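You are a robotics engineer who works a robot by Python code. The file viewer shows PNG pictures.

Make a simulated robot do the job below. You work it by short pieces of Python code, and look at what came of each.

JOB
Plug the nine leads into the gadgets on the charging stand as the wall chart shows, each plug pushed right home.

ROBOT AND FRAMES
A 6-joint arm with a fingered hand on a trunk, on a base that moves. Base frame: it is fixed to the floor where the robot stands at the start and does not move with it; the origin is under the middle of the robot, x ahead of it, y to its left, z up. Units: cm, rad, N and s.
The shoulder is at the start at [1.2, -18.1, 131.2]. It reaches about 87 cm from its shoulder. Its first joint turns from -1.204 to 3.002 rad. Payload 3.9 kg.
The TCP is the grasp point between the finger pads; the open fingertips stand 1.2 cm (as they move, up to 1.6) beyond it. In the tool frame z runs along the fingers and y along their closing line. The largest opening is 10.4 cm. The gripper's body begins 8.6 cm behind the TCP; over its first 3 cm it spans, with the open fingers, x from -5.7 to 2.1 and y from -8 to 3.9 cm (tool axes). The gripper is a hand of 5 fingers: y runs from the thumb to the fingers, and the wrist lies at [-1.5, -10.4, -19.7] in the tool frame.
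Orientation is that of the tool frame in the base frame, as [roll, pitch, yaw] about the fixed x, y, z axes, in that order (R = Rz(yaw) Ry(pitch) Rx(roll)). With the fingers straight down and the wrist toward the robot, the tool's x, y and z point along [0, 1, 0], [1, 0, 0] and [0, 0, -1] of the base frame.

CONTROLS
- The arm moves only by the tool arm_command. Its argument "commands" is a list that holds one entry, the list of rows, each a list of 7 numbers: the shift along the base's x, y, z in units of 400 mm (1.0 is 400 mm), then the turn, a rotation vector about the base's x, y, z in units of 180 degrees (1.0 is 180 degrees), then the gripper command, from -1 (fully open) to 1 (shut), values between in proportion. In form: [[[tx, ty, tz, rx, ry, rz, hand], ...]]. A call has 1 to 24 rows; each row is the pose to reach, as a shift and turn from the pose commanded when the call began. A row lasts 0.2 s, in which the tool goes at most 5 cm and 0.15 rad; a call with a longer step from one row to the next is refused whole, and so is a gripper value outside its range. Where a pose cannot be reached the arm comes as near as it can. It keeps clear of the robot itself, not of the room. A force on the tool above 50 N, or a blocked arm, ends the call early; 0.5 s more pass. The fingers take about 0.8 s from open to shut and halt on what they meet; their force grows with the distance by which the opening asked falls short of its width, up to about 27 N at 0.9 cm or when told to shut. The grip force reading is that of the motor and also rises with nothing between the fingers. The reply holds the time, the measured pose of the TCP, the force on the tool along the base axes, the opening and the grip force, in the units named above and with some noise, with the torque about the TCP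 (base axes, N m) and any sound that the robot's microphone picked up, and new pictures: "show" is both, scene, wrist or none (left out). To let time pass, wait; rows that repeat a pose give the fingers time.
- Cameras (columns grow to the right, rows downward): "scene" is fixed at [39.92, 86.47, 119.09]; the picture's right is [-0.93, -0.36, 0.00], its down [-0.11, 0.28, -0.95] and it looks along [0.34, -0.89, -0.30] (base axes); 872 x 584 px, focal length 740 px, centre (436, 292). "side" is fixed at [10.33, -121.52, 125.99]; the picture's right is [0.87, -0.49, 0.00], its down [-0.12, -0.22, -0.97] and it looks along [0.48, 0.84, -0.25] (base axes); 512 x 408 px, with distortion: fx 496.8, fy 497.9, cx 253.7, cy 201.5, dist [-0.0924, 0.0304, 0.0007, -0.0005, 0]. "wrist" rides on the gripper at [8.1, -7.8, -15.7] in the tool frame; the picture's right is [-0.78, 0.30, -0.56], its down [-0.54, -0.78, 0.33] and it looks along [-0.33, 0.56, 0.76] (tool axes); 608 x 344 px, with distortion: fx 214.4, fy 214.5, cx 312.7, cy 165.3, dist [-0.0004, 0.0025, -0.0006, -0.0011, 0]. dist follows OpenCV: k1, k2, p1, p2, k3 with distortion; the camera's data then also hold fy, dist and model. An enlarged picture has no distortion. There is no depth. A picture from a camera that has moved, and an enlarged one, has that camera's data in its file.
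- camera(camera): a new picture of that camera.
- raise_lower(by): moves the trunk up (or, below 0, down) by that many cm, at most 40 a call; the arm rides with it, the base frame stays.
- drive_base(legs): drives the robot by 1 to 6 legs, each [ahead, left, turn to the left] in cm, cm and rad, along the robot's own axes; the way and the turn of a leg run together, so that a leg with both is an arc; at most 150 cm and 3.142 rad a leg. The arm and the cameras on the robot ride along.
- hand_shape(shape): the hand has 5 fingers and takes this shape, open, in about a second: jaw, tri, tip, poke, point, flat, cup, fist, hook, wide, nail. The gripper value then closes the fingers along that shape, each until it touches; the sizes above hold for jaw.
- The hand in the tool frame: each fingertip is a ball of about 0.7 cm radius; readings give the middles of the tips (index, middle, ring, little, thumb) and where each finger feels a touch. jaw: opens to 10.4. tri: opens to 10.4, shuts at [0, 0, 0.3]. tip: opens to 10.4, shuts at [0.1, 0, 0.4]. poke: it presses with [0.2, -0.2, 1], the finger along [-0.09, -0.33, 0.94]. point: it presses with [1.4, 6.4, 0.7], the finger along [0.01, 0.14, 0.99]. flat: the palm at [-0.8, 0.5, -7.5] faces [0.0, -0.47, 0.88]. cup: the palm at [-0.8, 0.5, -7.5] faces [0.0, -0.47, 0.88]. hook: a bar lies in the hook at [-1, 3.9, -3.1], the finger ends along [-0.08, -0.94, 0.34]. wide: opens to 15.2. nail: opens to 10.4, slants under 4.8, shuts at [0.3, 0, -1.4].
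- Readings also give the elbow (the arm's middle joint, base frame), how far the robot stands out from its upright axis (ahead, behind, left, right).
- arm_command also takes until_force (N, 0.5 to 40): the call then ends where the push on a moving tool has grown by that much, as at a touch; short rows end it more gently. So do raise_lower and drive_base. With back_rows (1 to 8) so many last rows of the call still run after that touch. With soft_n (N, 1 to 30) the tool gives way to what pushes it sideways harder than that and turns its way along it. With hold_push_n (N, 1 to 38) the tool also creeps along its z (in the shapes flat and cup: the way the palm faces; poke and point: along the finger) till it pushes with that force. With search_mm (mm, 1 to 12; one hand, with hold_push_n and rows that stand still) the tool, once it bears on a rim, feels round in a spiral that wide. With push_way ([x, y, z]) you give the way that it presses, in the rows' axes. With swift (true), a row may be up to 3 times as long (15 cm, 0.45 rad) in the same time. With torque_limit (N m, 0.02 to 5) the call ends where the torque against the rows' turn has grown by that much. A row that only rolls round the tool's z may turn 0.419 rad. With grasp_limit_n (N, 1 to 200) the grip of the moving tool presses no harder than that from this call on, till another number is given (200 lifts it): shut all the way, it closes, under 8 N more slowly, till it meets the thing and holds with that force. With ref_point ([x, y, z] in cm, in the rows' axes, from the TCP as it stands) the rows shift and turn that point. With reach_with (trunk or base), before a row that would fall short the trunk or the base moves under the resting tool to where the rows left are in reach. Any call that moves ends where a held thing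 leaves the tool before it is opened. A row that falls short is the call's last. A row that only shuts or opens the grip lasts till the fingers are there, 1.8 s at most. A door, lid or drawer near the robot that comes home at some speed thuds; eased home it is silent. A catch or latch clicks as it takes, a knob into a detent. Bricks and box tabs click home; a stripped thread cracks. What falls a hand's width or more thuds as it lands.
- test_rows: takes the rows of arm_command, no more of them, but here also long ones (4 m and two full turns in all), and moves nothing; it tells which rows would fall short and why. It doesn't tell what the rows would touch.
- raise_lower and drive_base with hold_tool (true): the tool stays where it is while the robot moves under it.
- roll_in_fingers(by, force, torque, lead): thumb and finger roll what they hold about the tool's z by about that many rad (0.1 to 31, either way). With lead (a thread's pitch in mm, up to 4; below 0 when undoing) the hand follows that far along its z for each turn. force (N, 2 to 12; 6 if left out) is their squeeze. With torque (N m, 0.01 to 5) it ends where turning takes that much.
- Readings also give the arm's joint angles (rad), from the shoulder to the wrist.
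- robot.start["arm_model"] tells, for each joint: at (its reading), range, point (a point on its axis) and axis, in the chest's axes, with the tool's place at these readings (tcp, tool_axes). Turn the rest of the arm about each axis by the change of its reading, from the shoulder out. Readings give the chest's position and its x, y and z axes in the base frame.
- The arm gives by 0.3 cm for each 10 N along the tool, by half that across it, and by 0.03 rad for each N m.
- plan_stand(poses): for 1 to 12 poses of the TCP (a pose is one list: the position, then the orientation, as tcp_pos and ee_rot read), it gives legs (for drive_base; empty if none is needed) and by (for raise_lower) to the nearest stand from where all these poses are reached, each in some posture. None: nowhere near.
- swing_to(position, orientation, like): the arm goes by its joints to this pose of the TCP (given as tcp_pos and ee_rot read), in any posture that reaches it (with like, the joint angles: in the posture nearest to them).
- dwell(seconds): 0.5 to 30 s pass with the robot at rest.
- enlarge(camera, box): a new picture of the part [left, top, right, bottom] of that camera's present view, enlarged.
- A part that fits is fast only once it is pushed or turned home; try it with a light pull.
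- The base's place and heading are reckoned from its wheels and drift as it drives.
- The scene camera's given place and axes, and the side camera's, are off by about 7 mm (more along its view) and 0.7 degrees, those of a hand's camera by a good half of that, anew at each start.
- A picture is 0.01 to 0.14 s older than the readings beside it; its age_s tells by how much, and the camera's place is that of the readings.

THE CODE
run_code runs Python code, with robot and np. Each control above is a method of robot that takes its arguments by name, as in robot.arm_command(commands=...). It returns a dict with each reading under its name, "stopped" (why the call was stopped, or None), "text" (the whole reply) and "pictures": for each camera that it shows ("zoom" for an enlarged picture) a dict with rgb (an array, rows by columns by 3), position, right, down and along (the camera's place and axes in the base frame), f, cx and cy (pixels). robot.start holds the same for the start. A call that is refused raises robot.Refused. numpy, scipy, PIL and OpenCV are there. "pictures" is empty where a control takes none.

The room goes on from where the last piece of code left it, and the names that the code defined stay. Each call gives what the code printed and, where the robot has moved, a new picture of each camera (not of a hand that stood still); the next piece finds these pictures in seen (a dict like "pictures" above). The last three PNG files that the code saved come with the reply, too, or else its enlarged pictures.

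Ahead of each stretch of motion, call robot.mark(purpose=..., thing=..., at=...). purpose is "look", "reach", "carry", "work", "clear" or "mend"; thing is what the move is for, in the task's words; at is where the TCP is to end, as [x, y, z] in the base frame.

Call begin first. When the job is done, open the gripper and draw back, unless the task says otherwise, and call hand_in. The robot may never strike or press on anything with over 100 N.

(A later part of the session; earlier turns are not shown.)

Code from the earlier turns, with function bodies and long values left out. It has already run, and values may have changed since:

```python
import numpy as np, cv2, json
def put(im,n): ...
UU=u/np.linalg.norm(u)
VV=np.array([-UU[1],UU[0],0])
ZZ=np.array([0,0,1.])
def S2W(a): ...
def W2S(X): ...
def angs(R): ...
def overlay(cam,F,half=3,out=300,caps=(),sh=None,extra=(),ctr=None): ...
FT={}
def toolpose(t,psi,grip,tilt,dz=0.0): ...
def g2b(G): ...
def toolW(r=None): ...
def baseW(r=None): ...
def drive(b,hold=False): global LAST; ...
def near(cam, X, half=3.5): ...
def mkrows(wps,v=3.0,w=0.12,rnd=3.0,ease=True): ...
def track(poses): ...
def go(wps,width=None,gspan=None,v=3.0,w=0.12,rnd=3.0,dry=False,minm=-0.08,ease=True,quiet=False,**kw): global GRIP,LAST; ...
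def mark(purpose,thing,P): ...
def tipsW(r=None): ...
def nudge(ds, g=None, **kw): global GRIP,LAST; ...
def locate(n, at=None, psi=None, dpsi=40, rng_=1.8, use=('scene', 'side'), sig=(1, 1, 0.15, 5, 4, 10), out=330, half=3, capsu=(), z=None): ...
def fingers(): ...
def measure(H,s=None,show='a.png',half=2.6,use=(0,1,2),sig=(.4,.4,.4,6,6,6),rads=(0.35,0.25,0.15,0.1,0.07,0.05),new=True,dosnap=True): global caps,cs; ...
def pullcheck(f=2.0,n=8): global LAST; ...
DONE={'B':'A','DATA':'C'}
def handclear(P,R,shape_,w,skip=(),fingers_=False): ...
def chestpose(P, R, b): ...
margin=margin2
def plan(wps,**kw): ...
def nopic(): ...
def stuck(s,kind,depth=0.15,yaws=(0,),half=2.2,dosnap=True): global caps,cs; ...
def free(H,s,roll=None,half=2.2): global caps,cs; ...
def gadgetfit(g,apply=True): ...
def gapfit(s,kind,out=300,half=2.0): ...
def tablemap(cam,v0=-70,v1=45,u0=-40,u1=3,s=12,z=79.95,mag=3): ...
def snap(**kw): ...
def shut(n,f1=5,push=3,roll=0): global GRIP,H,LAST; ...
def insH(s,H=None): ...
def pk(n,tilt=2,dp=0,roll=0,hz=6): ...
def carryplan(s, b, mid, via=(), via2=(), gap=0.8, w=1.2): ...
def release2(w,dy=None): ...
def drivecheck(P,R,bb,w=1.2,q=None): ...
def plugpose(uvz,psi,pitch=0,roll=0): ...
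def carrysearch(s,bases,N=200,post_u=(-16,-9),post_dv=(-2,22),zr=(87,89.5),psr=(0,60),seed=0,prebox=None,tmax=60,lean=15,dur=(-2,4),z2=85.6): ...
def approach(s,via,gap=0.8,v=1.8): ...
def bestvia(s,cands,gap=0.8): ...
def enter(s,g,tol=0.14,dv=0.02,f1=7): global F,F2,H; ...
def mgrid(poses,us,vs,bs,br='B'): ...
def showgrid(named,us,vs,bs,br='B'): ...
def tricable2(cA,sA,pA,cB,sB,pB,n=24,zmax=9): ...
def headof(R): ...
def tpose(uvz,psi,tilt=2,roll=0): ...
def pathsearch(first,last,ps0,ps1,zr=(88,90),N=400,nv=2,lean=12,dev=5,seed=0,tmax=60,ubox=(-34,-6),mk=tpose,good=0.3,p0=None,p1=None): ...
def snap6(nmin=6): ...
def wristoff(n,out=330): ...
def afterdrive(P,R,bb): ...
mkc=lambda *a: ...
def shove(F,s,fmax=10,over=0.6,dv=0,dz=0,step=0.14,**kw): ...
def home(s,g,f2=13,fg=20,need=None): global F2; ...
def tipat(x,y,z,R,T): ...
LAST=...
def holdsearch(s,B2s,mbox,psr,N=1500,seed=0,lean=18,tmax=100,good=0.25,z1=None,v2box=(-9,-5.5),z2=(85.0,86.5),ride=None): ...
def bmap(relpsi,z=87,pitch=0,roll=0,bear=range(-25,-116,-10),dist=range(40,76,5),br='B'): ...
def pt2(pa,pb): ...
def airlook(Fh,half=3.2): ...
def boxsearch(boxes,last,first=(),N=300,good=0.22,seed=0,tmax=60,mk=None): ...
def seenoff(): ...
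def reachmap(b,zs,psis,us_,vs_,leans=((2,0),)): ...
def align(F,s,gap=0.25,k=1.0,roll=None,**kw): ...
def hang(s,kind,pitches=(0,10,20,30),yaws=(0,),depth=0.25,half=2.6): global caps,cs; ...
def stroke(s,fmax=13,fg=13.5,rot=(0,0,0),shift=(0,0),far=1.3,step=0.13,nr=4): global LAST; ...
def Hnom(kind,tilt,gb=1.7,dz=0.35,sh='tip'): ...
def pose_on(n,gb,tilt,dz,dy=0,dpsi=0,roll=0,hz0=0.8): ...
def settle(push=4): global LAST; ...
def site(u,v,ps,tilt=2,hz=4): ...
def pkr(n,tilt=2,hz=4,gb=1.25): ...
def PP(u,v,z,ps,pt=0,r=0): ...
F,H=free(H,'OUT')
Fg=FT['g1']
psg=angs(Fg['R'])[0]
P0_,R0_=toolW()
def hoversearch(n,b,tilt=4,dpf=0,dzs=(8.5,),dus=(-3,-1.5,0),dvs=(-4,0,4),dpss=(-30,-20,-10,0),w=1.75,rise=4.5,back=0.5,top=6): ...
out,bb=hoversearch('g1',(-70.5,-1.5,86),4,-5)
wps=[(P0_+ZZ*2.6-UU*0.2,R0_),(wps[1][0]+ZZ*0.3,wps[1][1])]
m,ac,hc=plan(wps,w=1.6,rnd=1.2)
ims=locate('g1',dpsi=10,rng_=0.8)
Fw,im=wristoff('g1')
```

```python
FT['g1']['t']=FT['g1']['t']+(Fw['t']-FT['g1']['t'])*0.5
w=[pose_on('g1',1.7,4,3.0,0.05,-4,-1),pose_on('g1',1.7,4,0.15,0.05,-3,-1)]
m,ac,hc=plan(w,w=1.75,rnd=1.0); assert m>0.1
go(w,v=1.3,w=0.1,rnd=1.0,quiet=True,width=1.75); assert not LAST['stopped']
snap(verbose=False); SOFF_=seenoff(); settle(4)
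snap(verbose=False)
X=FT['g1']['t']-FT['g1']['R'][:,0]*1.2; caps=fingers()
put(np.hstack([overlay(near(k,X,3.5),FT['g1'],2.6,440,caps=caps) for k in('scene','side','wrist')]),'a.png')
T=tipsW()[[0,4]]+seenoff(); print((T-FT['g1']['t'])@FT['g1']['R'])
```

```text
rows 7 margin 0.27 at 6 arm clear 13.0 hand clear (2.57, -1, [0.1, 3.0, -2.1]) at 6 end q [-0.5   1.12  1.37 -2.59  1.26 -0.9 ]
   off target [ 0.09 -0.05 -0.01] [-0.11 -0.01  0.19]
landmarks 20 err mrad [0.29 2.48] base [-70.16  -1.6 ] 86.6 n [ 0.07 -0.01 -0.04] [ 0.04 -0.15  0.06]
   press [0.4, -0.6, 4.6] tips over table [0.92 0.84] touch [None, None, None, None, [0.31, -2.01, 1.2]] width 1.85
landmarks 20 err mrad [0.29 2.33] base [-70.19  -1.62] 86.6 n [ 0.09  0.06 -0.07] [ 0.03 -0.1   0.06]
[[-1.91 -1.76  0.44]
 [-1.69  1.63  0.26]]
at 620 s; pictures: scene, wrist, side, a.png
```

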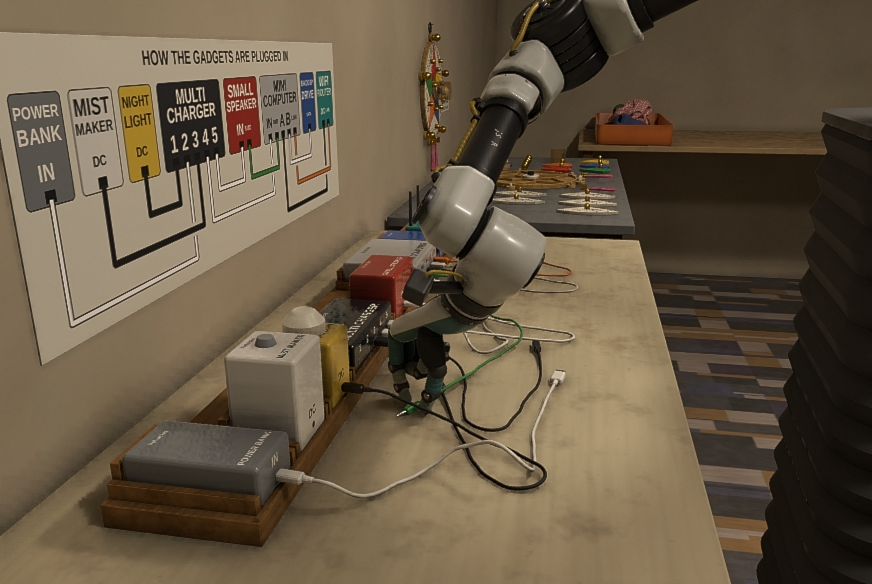

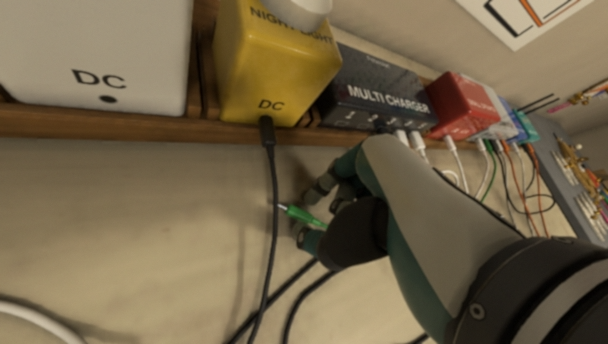

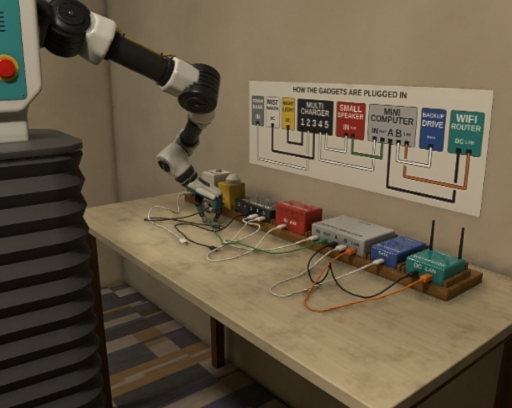

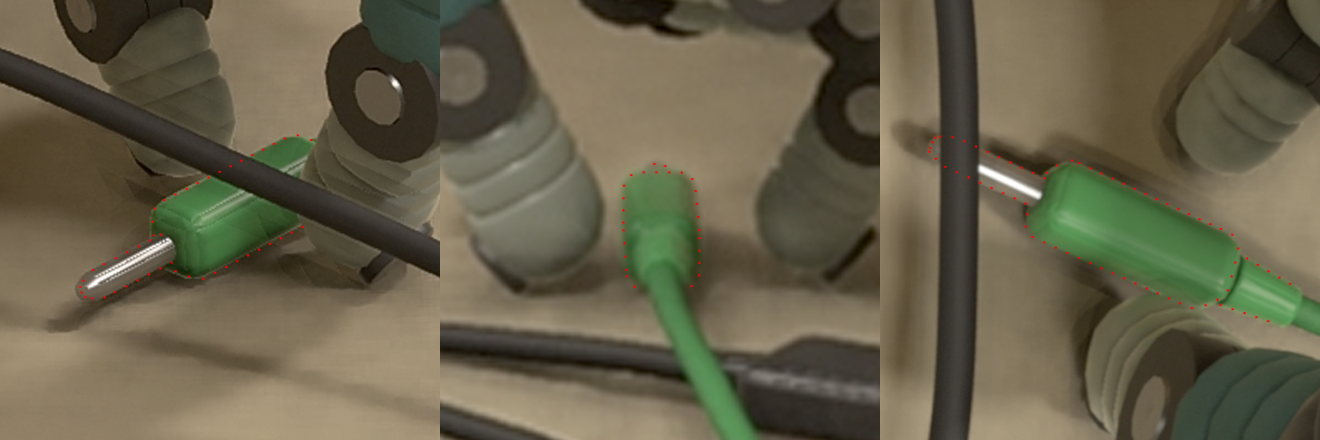

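```python
shut('g1',8,3)
print(LAST['finger_force'])
h=FT['g1']['R'][:,0]
mark('carry','green lead plug to speaker AUX',S2W([-3,-18.6,84.4]))
nudge([ZZ*0.3,ZZ*0.8-h*0.2,ZZ*1.4-h*0.7,ZZ*2.0-h*1.2],grasp_limit_n=11)
F,H2=measure(H); print(LAST['finger_force'],LAST['fingertips'][0],LAST['fingertips'][4],angs(np.diag([1,-1,-1.])@H2['R']))
```

```text
shut: width 0.21 tips [0.08 0.97 0.41] [ 0.   -1.    0.28] over table [0.9  0.99] touch [[0.1, 0.38, 0.31], None, None, None, [-0.03, -0.63, 0.41]] in hand [1.9  0.02 0.98]
7.9
tcp [-8.33  9.74 82.83] force u,v,z [-0.17 -0.58  0.6 ] width 0.26 grip 10.9 None ['touch: [[0.07, 0.36, 0.36], -, -, -, [0.07, -0.54, 0.32]]']
landmarks 24 err mrad [0.26 2.13] base [-70.2   -1.64] 86.6 n [ 0.03  0.03 -0.03] [-0.02 -0.05 -0.04]
plug [-7.45 11.23 82.23] yaw,pitch,roll [58.82 -1.93 -0.83] q [0.96, 0.93, 0.88] | in hand [ 1.78 -0.1   0.85] moved [-0.12 -0.12 -0.12] [-2.65  0.01  1.16]
10.9 [0.12, 0.81, 0.42] [0.0, -1.0, 0.28] [ 4.08 -6.01  0.52]
at 623 s; pictures: scene, wrist, side, a.png
```

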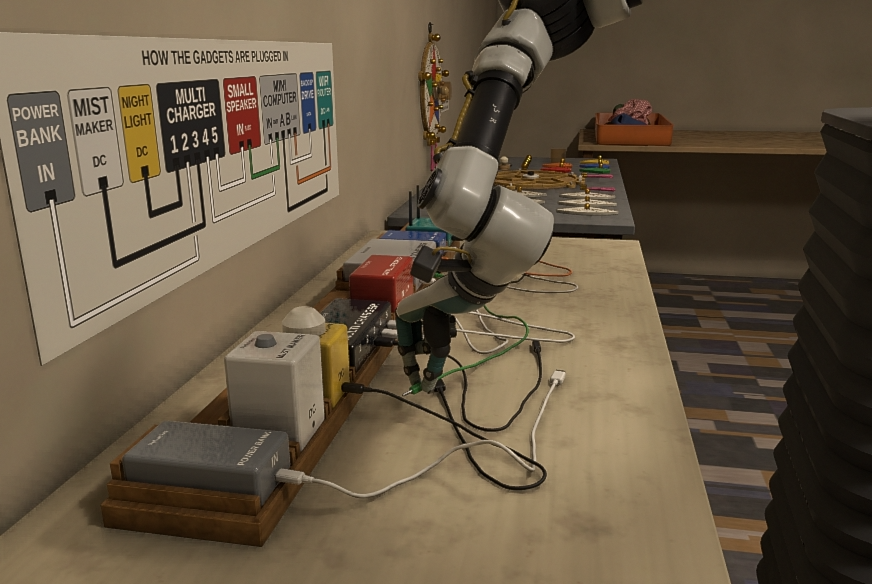

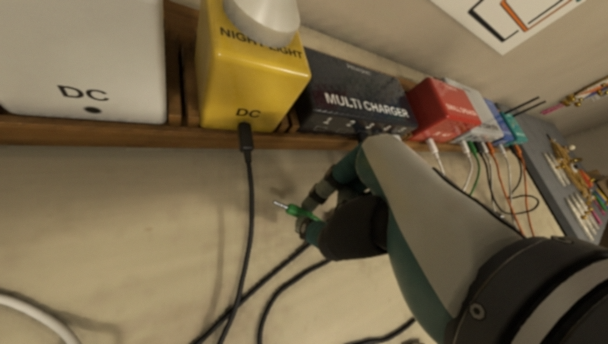

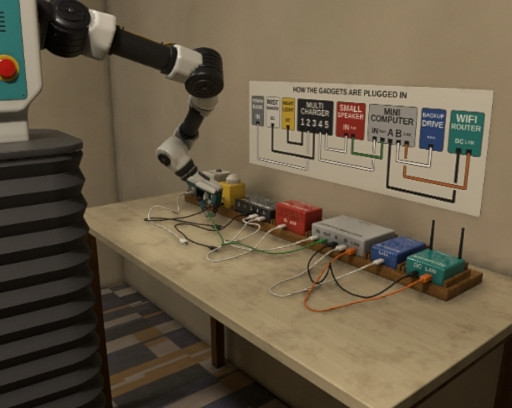

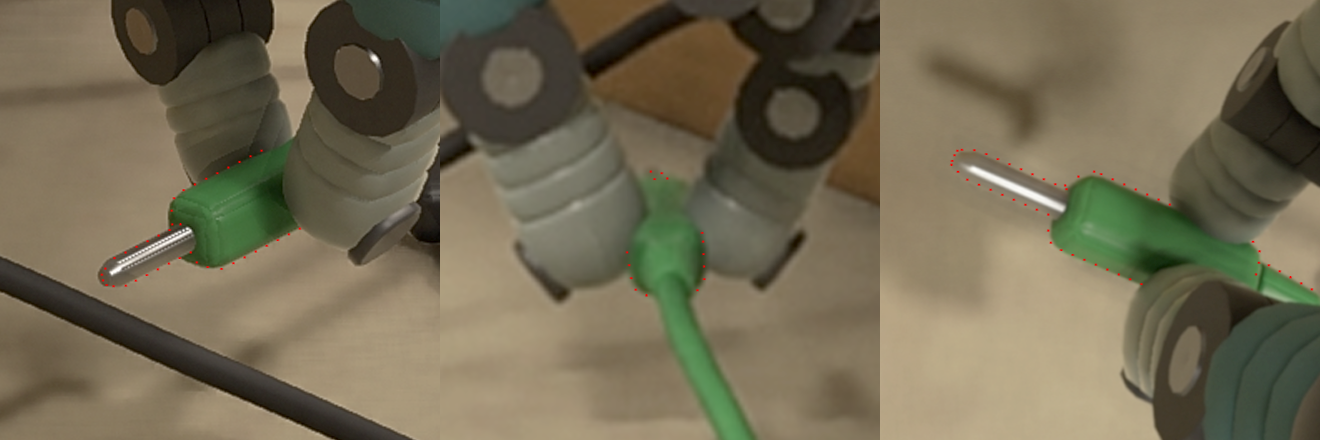

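```python
H=H2
res=carrysearch('AUX',[(-67,-26,86),(-68,-25,86),(-69,-24,86),(-68,-20,80),(-69,-17,77)],N=300,post_u=(-17,-12),post_dv=(-3,2),zr=(88,89.5),psr=(20,50),tmax=50,lean=8,dur=(-1,2))
nopic()
```

```text
0.33 (-67, -26, 86) mid [-13.2 -16.9  88.2] 22 via [-7.6 10.9 87. ] [36. -0. -5.] pre [-16.5   8.   88.2] 23
0.26 (-67, -26, 86) mid [-15.4 -16.9  88.9] 23 via [-9.6 10.2 87.7] [42.  1. -5.] pre [-18.7   8.   88.9] 24
0.26 (-67, -26, 86) mid [-16.6 -16.6  88.3] 30 via [-12.5  10.   87.1] [54.  2. -3.] pre [-19.9   8.3  88.3] 31
0.17 (-67, -26, 86) mid [-12.4 -17.2  88.2] 28 via [-9.3  9.7 87. ] [39. -8. -2.] pre [-15.7   7.8  88.2] 29
0.15 (-67, -26, 86) mid [-16.4 -17.2  89.2] 24 via [-11.6   9.7  88. ] [45. -4. -5.] pre [-19.7   7.7  89.2] 25
0.14 (-67, -26, 86) mid [-15.6 -17.1  88.1] 39 via [-12.    9.8  86.9] [47. -2. -7.] pre [-18.9   7.9  88.1] 40
300 tried
at 623 s; pictures: z.png
```

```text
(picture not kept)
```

```python
w1,w2,bb=carryplan('AUX',(-67,-28,86),((-17,-18.3,88.6),32),via=[((-11.5,10.3,87.0),48,0,-2)],via2=[((-8,-18.6,86),6)],w=0.4)
drivecheck(*w1[-1],bb,0.4)
ms,qs=track(mkrows(w1,2,0.12,2.5)); assert ms.min()>0.15
go(w1,v=1.8,w=0.11,quiet=True); assert not LAST['stopped']
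print(LAST['finger_force'],LAST['ft_force'])
drive(bb); snap()
F,H2=measure(H,dosnap=False)
put(tablemap('scene',-50,35,-38,3,14),'b.png')
```

```text
before the drive the plug is at [-20.31   8.61  88.6 ]
   rows 10 margin 0.3 at 5 arm clear 15.1 hand clear (5.1, -1, [0.1, 2.3, -2.1]) at 0 end q [-0.74  1.4   1.88 -2.18  1.56 -0.08]
whole margin 0.29 at 5 of 19 end 0.35 [-0.12  1.07  0.88 -2.34  1.65 -0.54]
   drive clear (9.0, -1, [-21.9, 7.6, 89.3]) | mid [-20.3, -5.8, 89.3] end [-18.6, -19.3, 89.3]
   off target [-0.03 -0.17  0.05] [ 0.14  0.15 -0.09]
11.6 [0.9, -0.5, 0.8]
{'clock': 628.7, 'stopped': None, 'tcp_pos': [64.72, -19.63, 89.61], 'ft_force': [0.0, 0.1, 0.3], 'moment': [-0.01, -0.02, 0.0], 'gripper_width': 0.21, 'finger_force': 10.8, 'joint angles': [-0.791, 1.463, 0.0, 1.897, -2.136, 1.503, -0.026]} tips [0.12, 0.81, 0.42] [0.0, -1.07, 0.35]
    ['touch: [[0.1, 0.43, 0.35], -, -, -, [0.0, -0.5, 0.38]]']
base [-67.5  -27.91] 85.8
landmarks 22 err mrad [0.18 0.75] base [-67.64 -27.76] 85.6 n [ 0.   -0.   -0.01] [ 0.04 -0.03  0.04]
plug [-17.16 -18.61  88.68] yaw,pitch,roll [32.55  2.56 -2.53] q [0.93, 0.54, 0.95] | in hand [ 1.81 -0.16  0.78] moved [ 0.02 -0.06 -0.07] [-2.72 -2.62  0.56]
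at 629 s; pictures: scene, wrist, side, a.png, b.png
```

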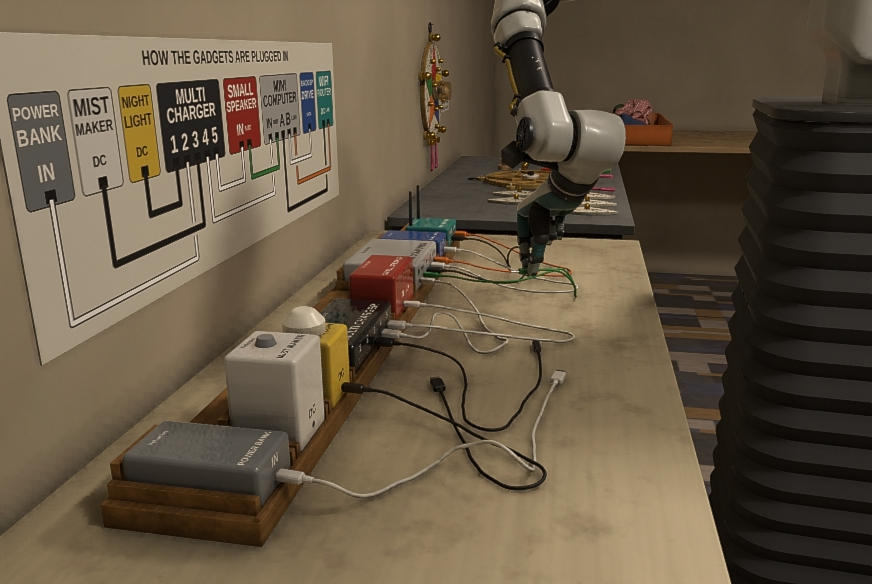

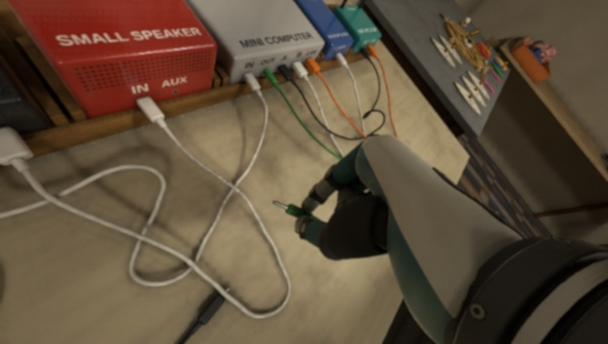

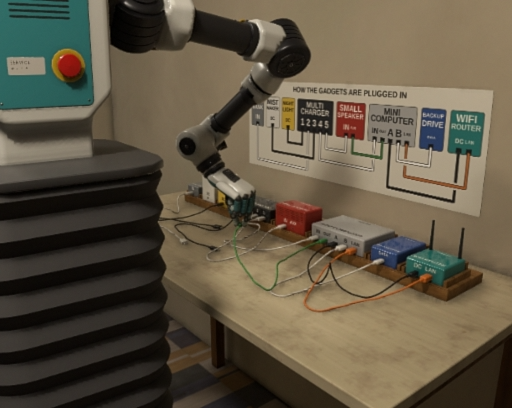

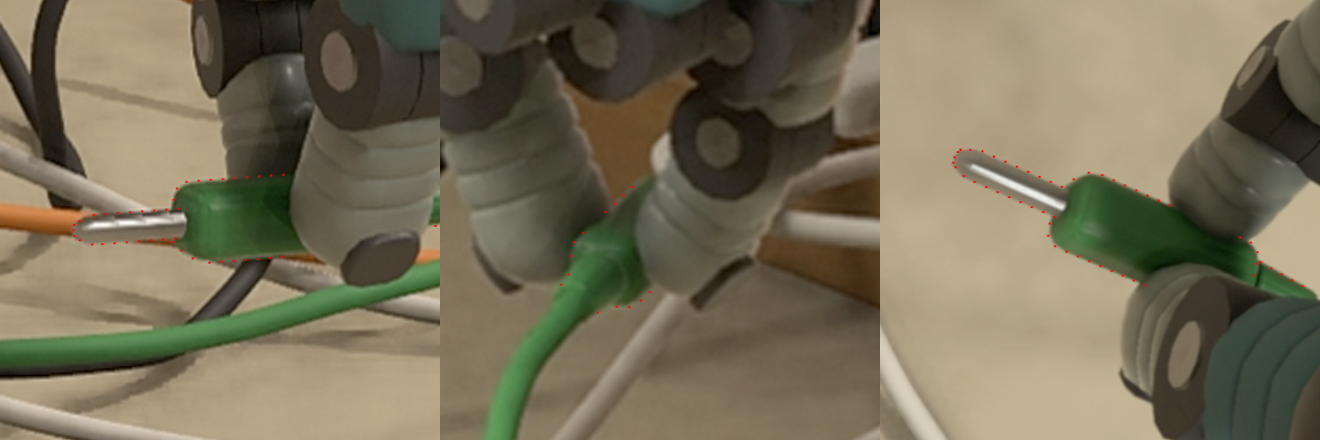

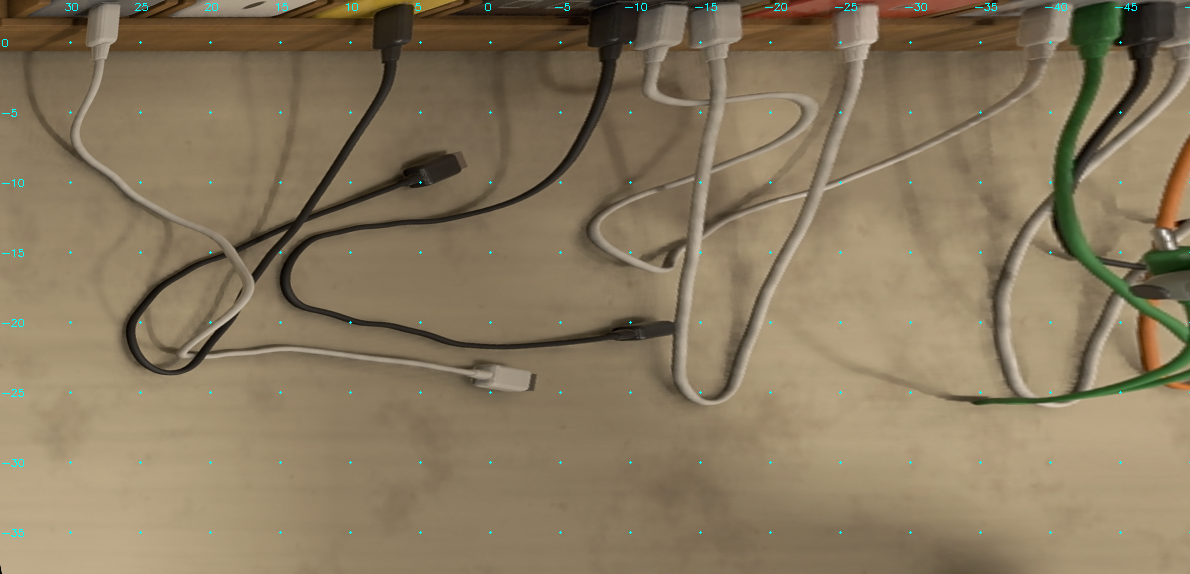

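```python
H=H2; PITCH=0; ROLL=0
gadgetfit('spk')
approach('AUX',[((-7.5,-18.6,86.2),8)],gap=0.8)
F,H2=free(H,'AUX')
```

```text
spk shift [-0.1  0.1] deg 0.01 seen [6, 7] res 1.2
   rows 10 margin 0.23 at 1 arm clear 11.8 hand clear (1.53, 24, [0.0, -1.0, 0.3]) at 9 end q [-0.25  1.12  0.99 -2.17  1.62 -0.48]
   off target [ 0.07  0.13 -0.26] [-0.17  0.15 -0.2 ]
landmarks 8 err mrad [0.13 0.26] base [-67.51 -27.72] 85.6 n [-0.1  -0.04 -0.03] [-0.04 -0.04  0.04]
TIP u,v,z [-0.72  0.06 -0.15] yaw,pitch,roll [-0.07 -0.68 -0.27] q [0.95, 0.76, 0.97] | in hand [ 1.81 -0.17  0.77] [ 4.73 -3.8  -2.4 ]
at 631 s; pictures: scene, wrist, side, a.png
```

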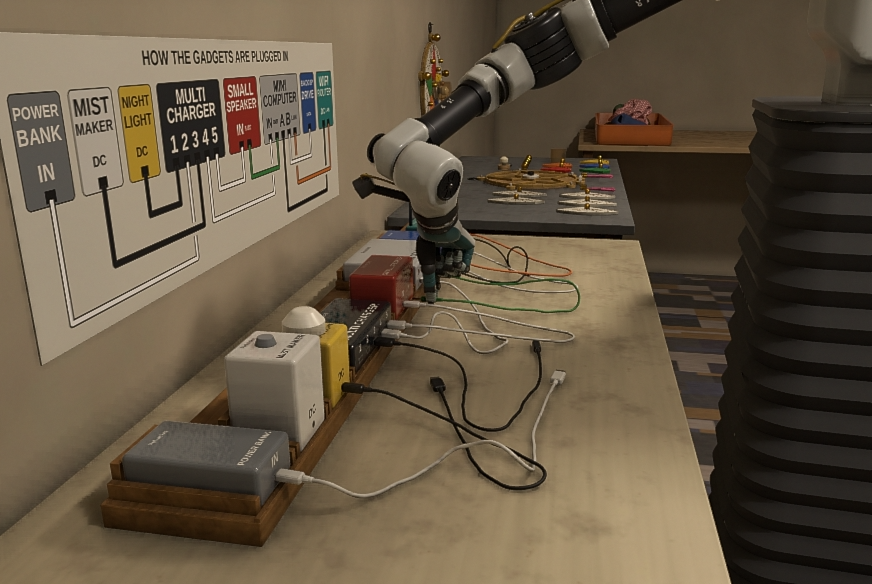

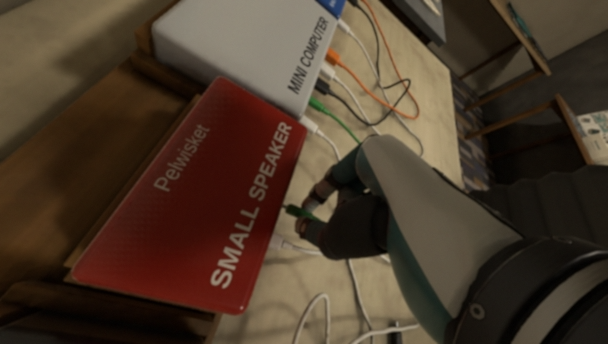

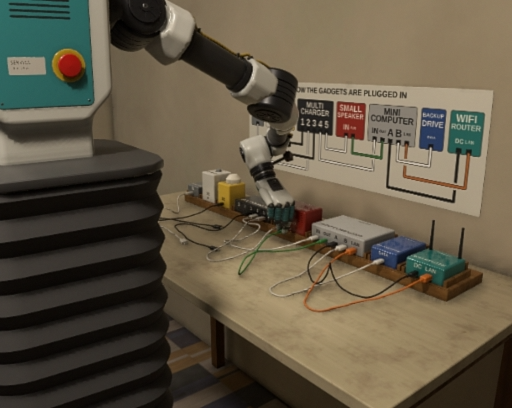

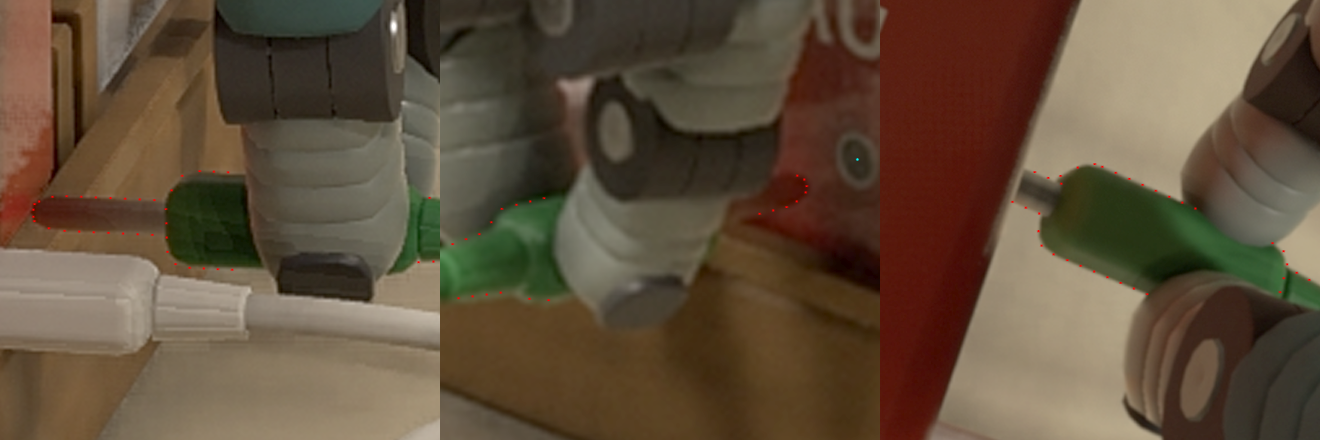

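```python
H=H2
mark('work','green plug into speaker AUX',insH('AUX')[1][0]-UU*0.4)
align(F,'AUX',0.28,1.0)
F,H2=free(H,'AUX'); print(handclear(insH('AUX')[1][0]-UU*0.4,insH('AUX')[1][1],'tip',0.3))
```

```text
off target [-0.08  0.03  0.18] [ 0.33  0.19 -0.05]
landmarks 8 err mrad [0.13 0.28] base [-67.49 -27.72] 85.6 n [ 0.04 -0.04 -0.07] [-0.03 -0.01 -0.03]
TIP u,v,z [-0.29 -0.03  0.01] yaw,pitch,roll [ 0.03 -0.12 -0.18] q [0.96, 0.87, 0.95] | in hand [ 1.8  -0.17  0.79] [ 4.81 -3.97 -2.49]
(0.51, 6, [0.3, -2.4, -5.0])
at 632 s; pictures: scene, wrist, side, a.png
```

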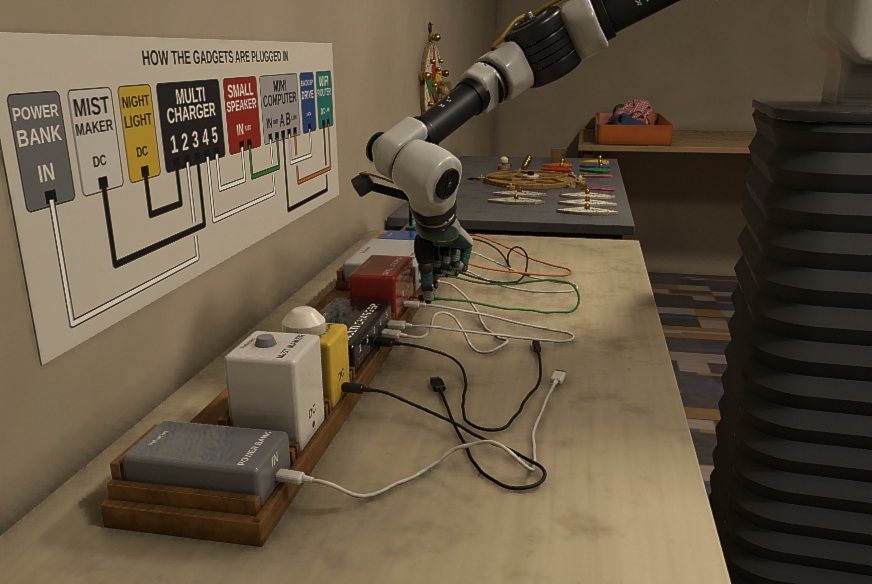

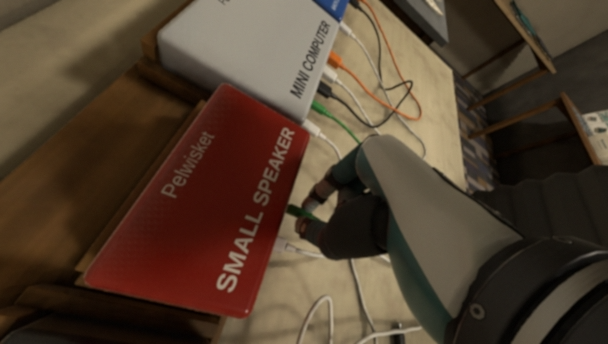

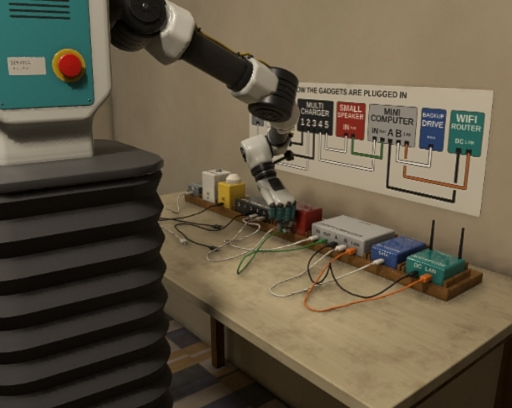

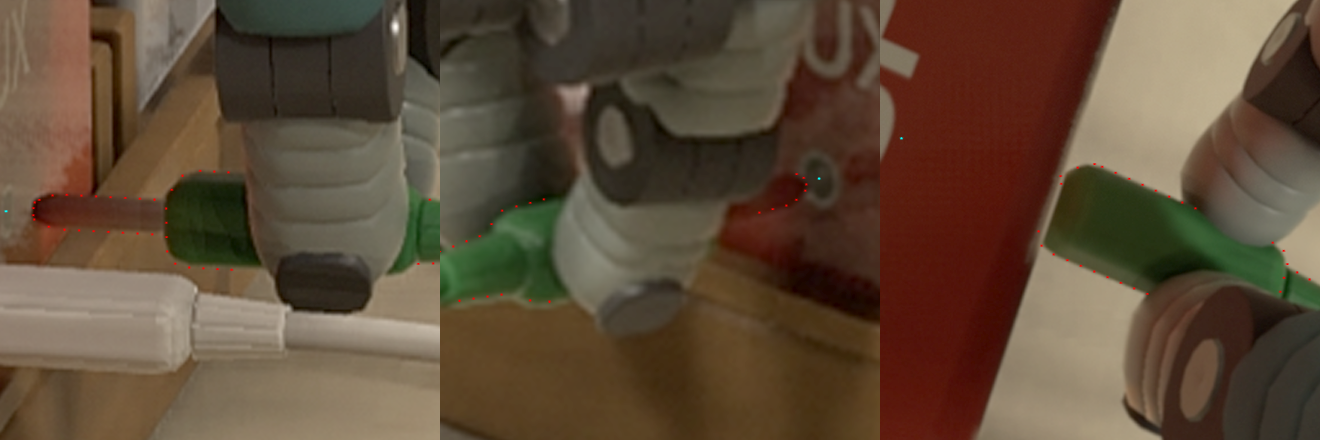

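```python
H=H2
sn=shove(F,'AUX',fmax=6.5,over=0.3); print('snap',sn)
F2=stuck('AUX','J',depth=0.9)
```

```text
tcp [ -2.32 -18.51  84.4 ] force u,v,z [-3.56 -0.25  0.5 ] width 0.14 grip 11.2 stopped in row 15: the force on the tool changed by as much as was asked; the commanded pose now lies on the row's line, as far along as the tool got ['touch: [[0.07, 0.37, 0.32], -, -, -, [-0.03, -0.5, 0.38]]']
tool from home u,v,z [-0.34  0.04  0.03]
snap False
landmarks 9 err mrad [2.19 3.71] base [-67.49 -27.84] 85.7 n [0.15 0.07 0.  ] [ 0.14 -0.13 -0.3 ]
shoulder [-0.32 -0.1  -0.07] yaw,pitch,roll [-2.36 -0.39  0.7 ] [0.92, 0.84, 0.17] tip [ 1.08 -0.16 -0.08] in hand [ 1.92 -0.04  0.85] tips [0.12, 0.81, 0.42] [0.0, -1.02, 0.3]
at 635 s; pictures: scene, wrist, side, a.png
```

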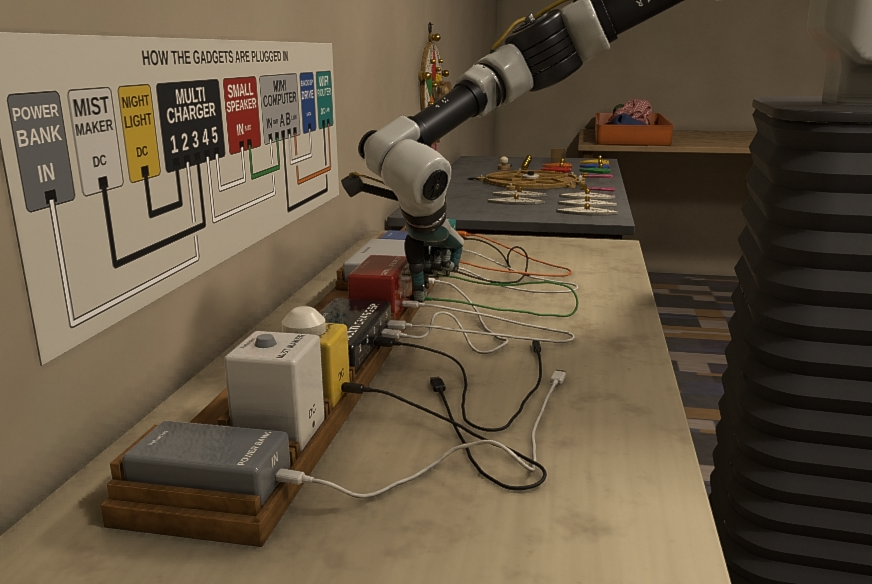

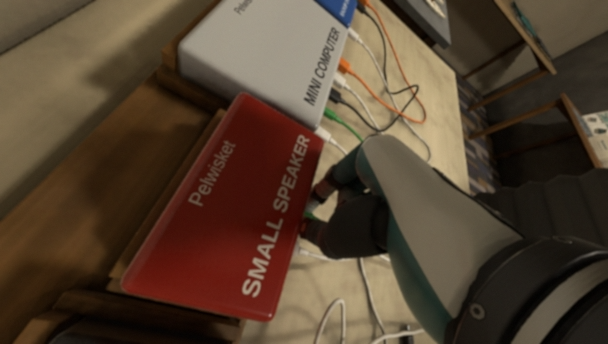

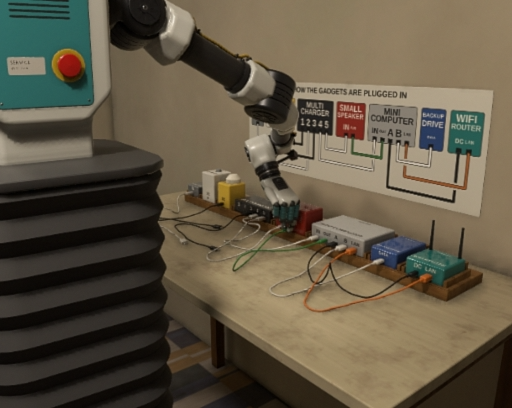

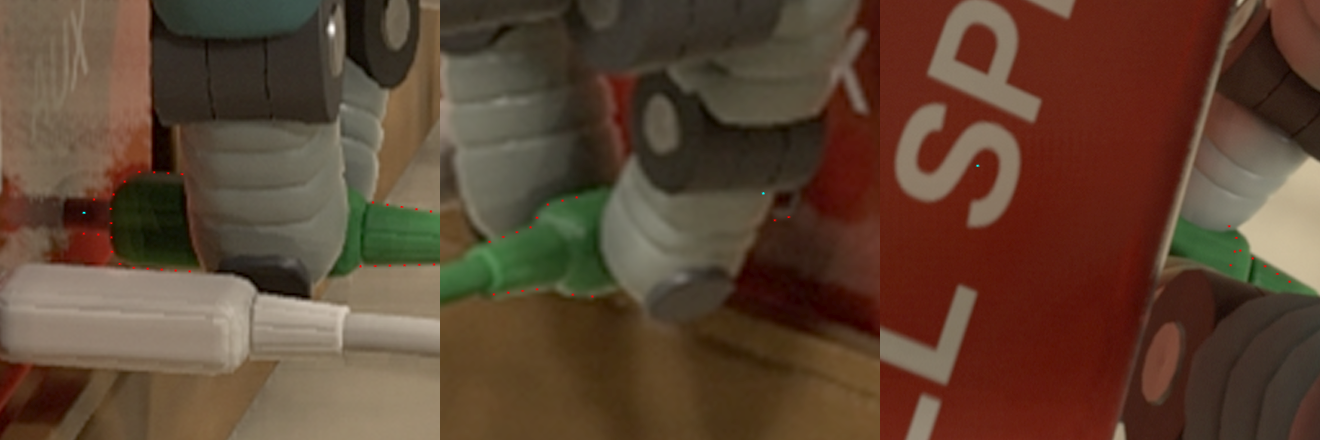

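```python
sn=stroke('AUX',12,fg=17,far=1.2); print('snap',sn)
snap(); gadgetfit('spk')
F2=stuck('AUX','J',depth=1.3,dosnap=False)
```

```text
tcp [ -1.64 -18.41  84.3 ] force u,v,z [-13.27  -1.36   1.19] moment [0.01, 0.06, -0.04] width 0.25 grip 16.7 None ['touch: [[0.14, 0.39, 0.42], -, -, -, [-0.1, -0.47, 0.32]]', 'heard: snap'] [0.12, 0.81, 0.42] [-0.12, -1.0, 0.31]
snap True
landmarks 9 err mrad [1.99 3.57] base [-67.5  -27.93] 85.8 n [ 0.11 -0.03  0.03] [ 0.13 -0.14 -0.24]
spk shift [0.09 0.11] deg -0.06 seen [4, 0] res 2.0
shoulder [-0.03  0.05 -0.04] yaw,pitch,roll [ 2.18 -0.45 -2.27] [1.0, 0.68, 1.0] tip [ 1.37  0.1  -0.05] in hand [ 1.67 -0.16  0.76] tips [0.12, 0.81, 0.42] [-0.12, -1.0, 0.31]
at 638 s; pictures: scene, wrist, side, a.png
```

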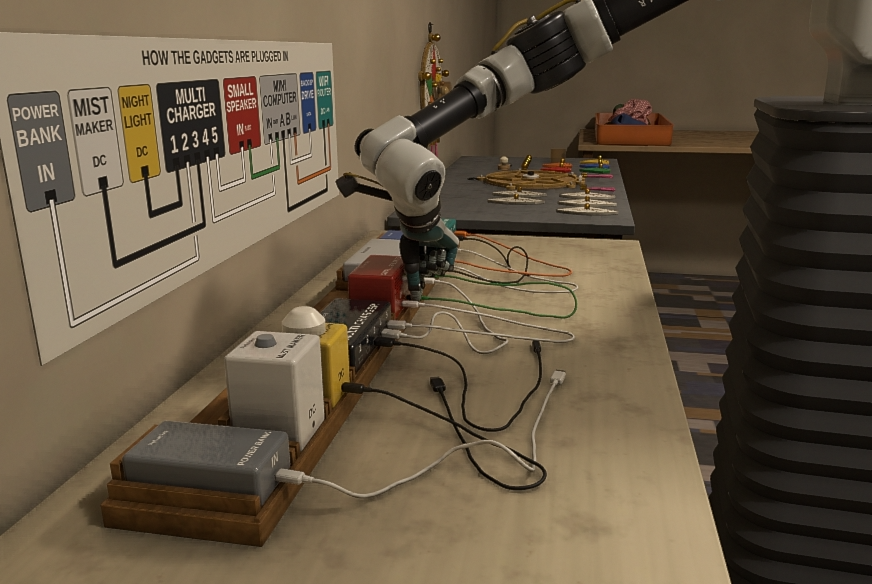

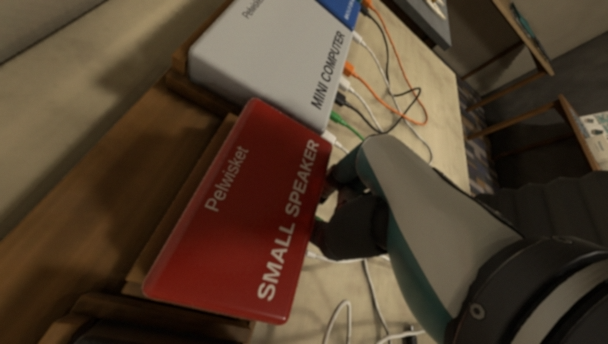

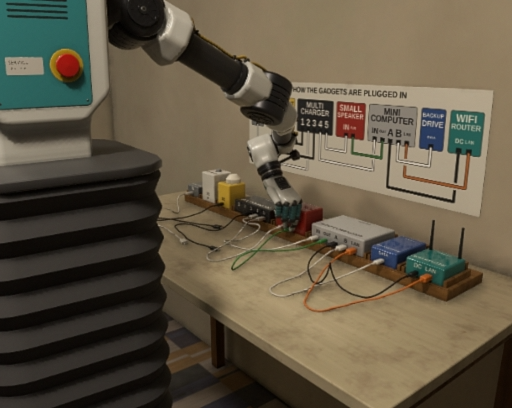

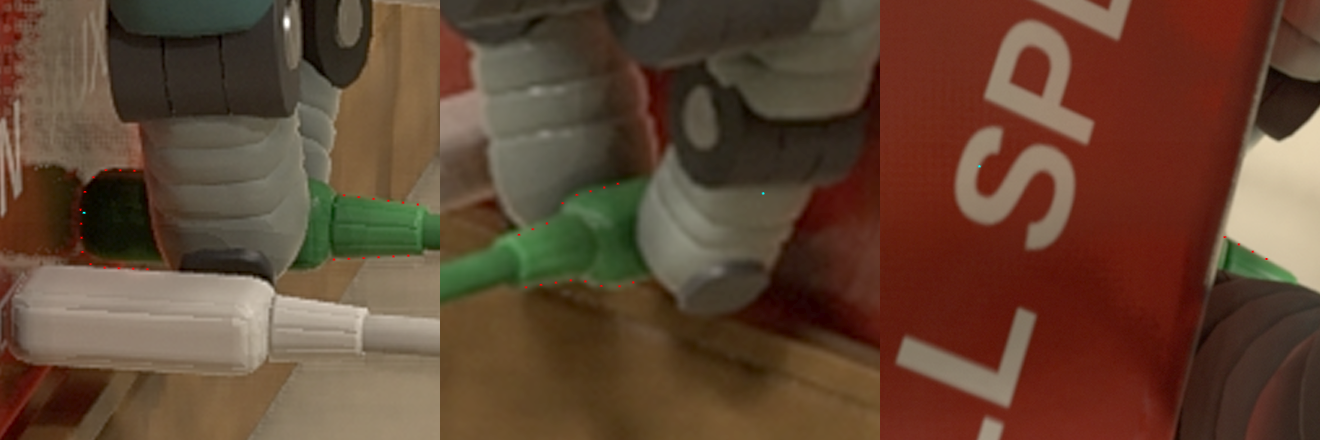

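```python
pullcheck(2.0,8)
snap(verbose=False); gadgetfit('spk'); F2=stuck('AUX','J',depth=1.35,dosnap=False)
gadgetfit('chg')
ims=gapfit('c3','A')+gapfit('c4','A'); ims2=gapfit('c5','A')+gapfit('spIN','C')
put(np.vstack([np.hstack(ims),np.hstack(ims2)]),'b.png')
```

```text
pull: came back 0.49 force u 2.4 None ['mean force: [0.0, 0.11, 0.01]']
landmarks 9 err mrad [1.8  6.33] base [-67.51 -27.86] 85.7 n [-0.16 -0.07  0.01] [-0.15  0.08  0.25]
spk shift [-0.06  0.09] deg -0.32 seen [4, 0] res 2.0
shoulder [-0.01 -0.14 -0.1 ] yaw,pitch,roll [-5.6  -2.16  1.24] [0.9, 0.6, 0.85] tip [ 1.38 -0.28 -0.15] in hand [1.79 0.06 0.8 ] tips [0.07, 0.7, 0.3] [0.11, -1.19, 0.32]
chg shift [-0.01  0.12] deg -0.64 seen [10, 10] res 2.1
c3 shoulder [-0.03  0.1   0.04] [-1.26  2.43  0.79] [0.98, 0.63]
c4 shoulder [-0.15  0.   -0.01] [-2.05  2.94  4.44] [0.8, 0.74]
c5 shoulder [-0.05 -0.05  0.03] [ 1.13 -0.28  0.11] [0.83, 0.83]
spIN shoulder [-0.09  0.01 -0.  ] [2.38 1.12 1.01] [0.98, 0.62]
at 639 s; pictures: scene, wrist, side, a.png, b.png
```

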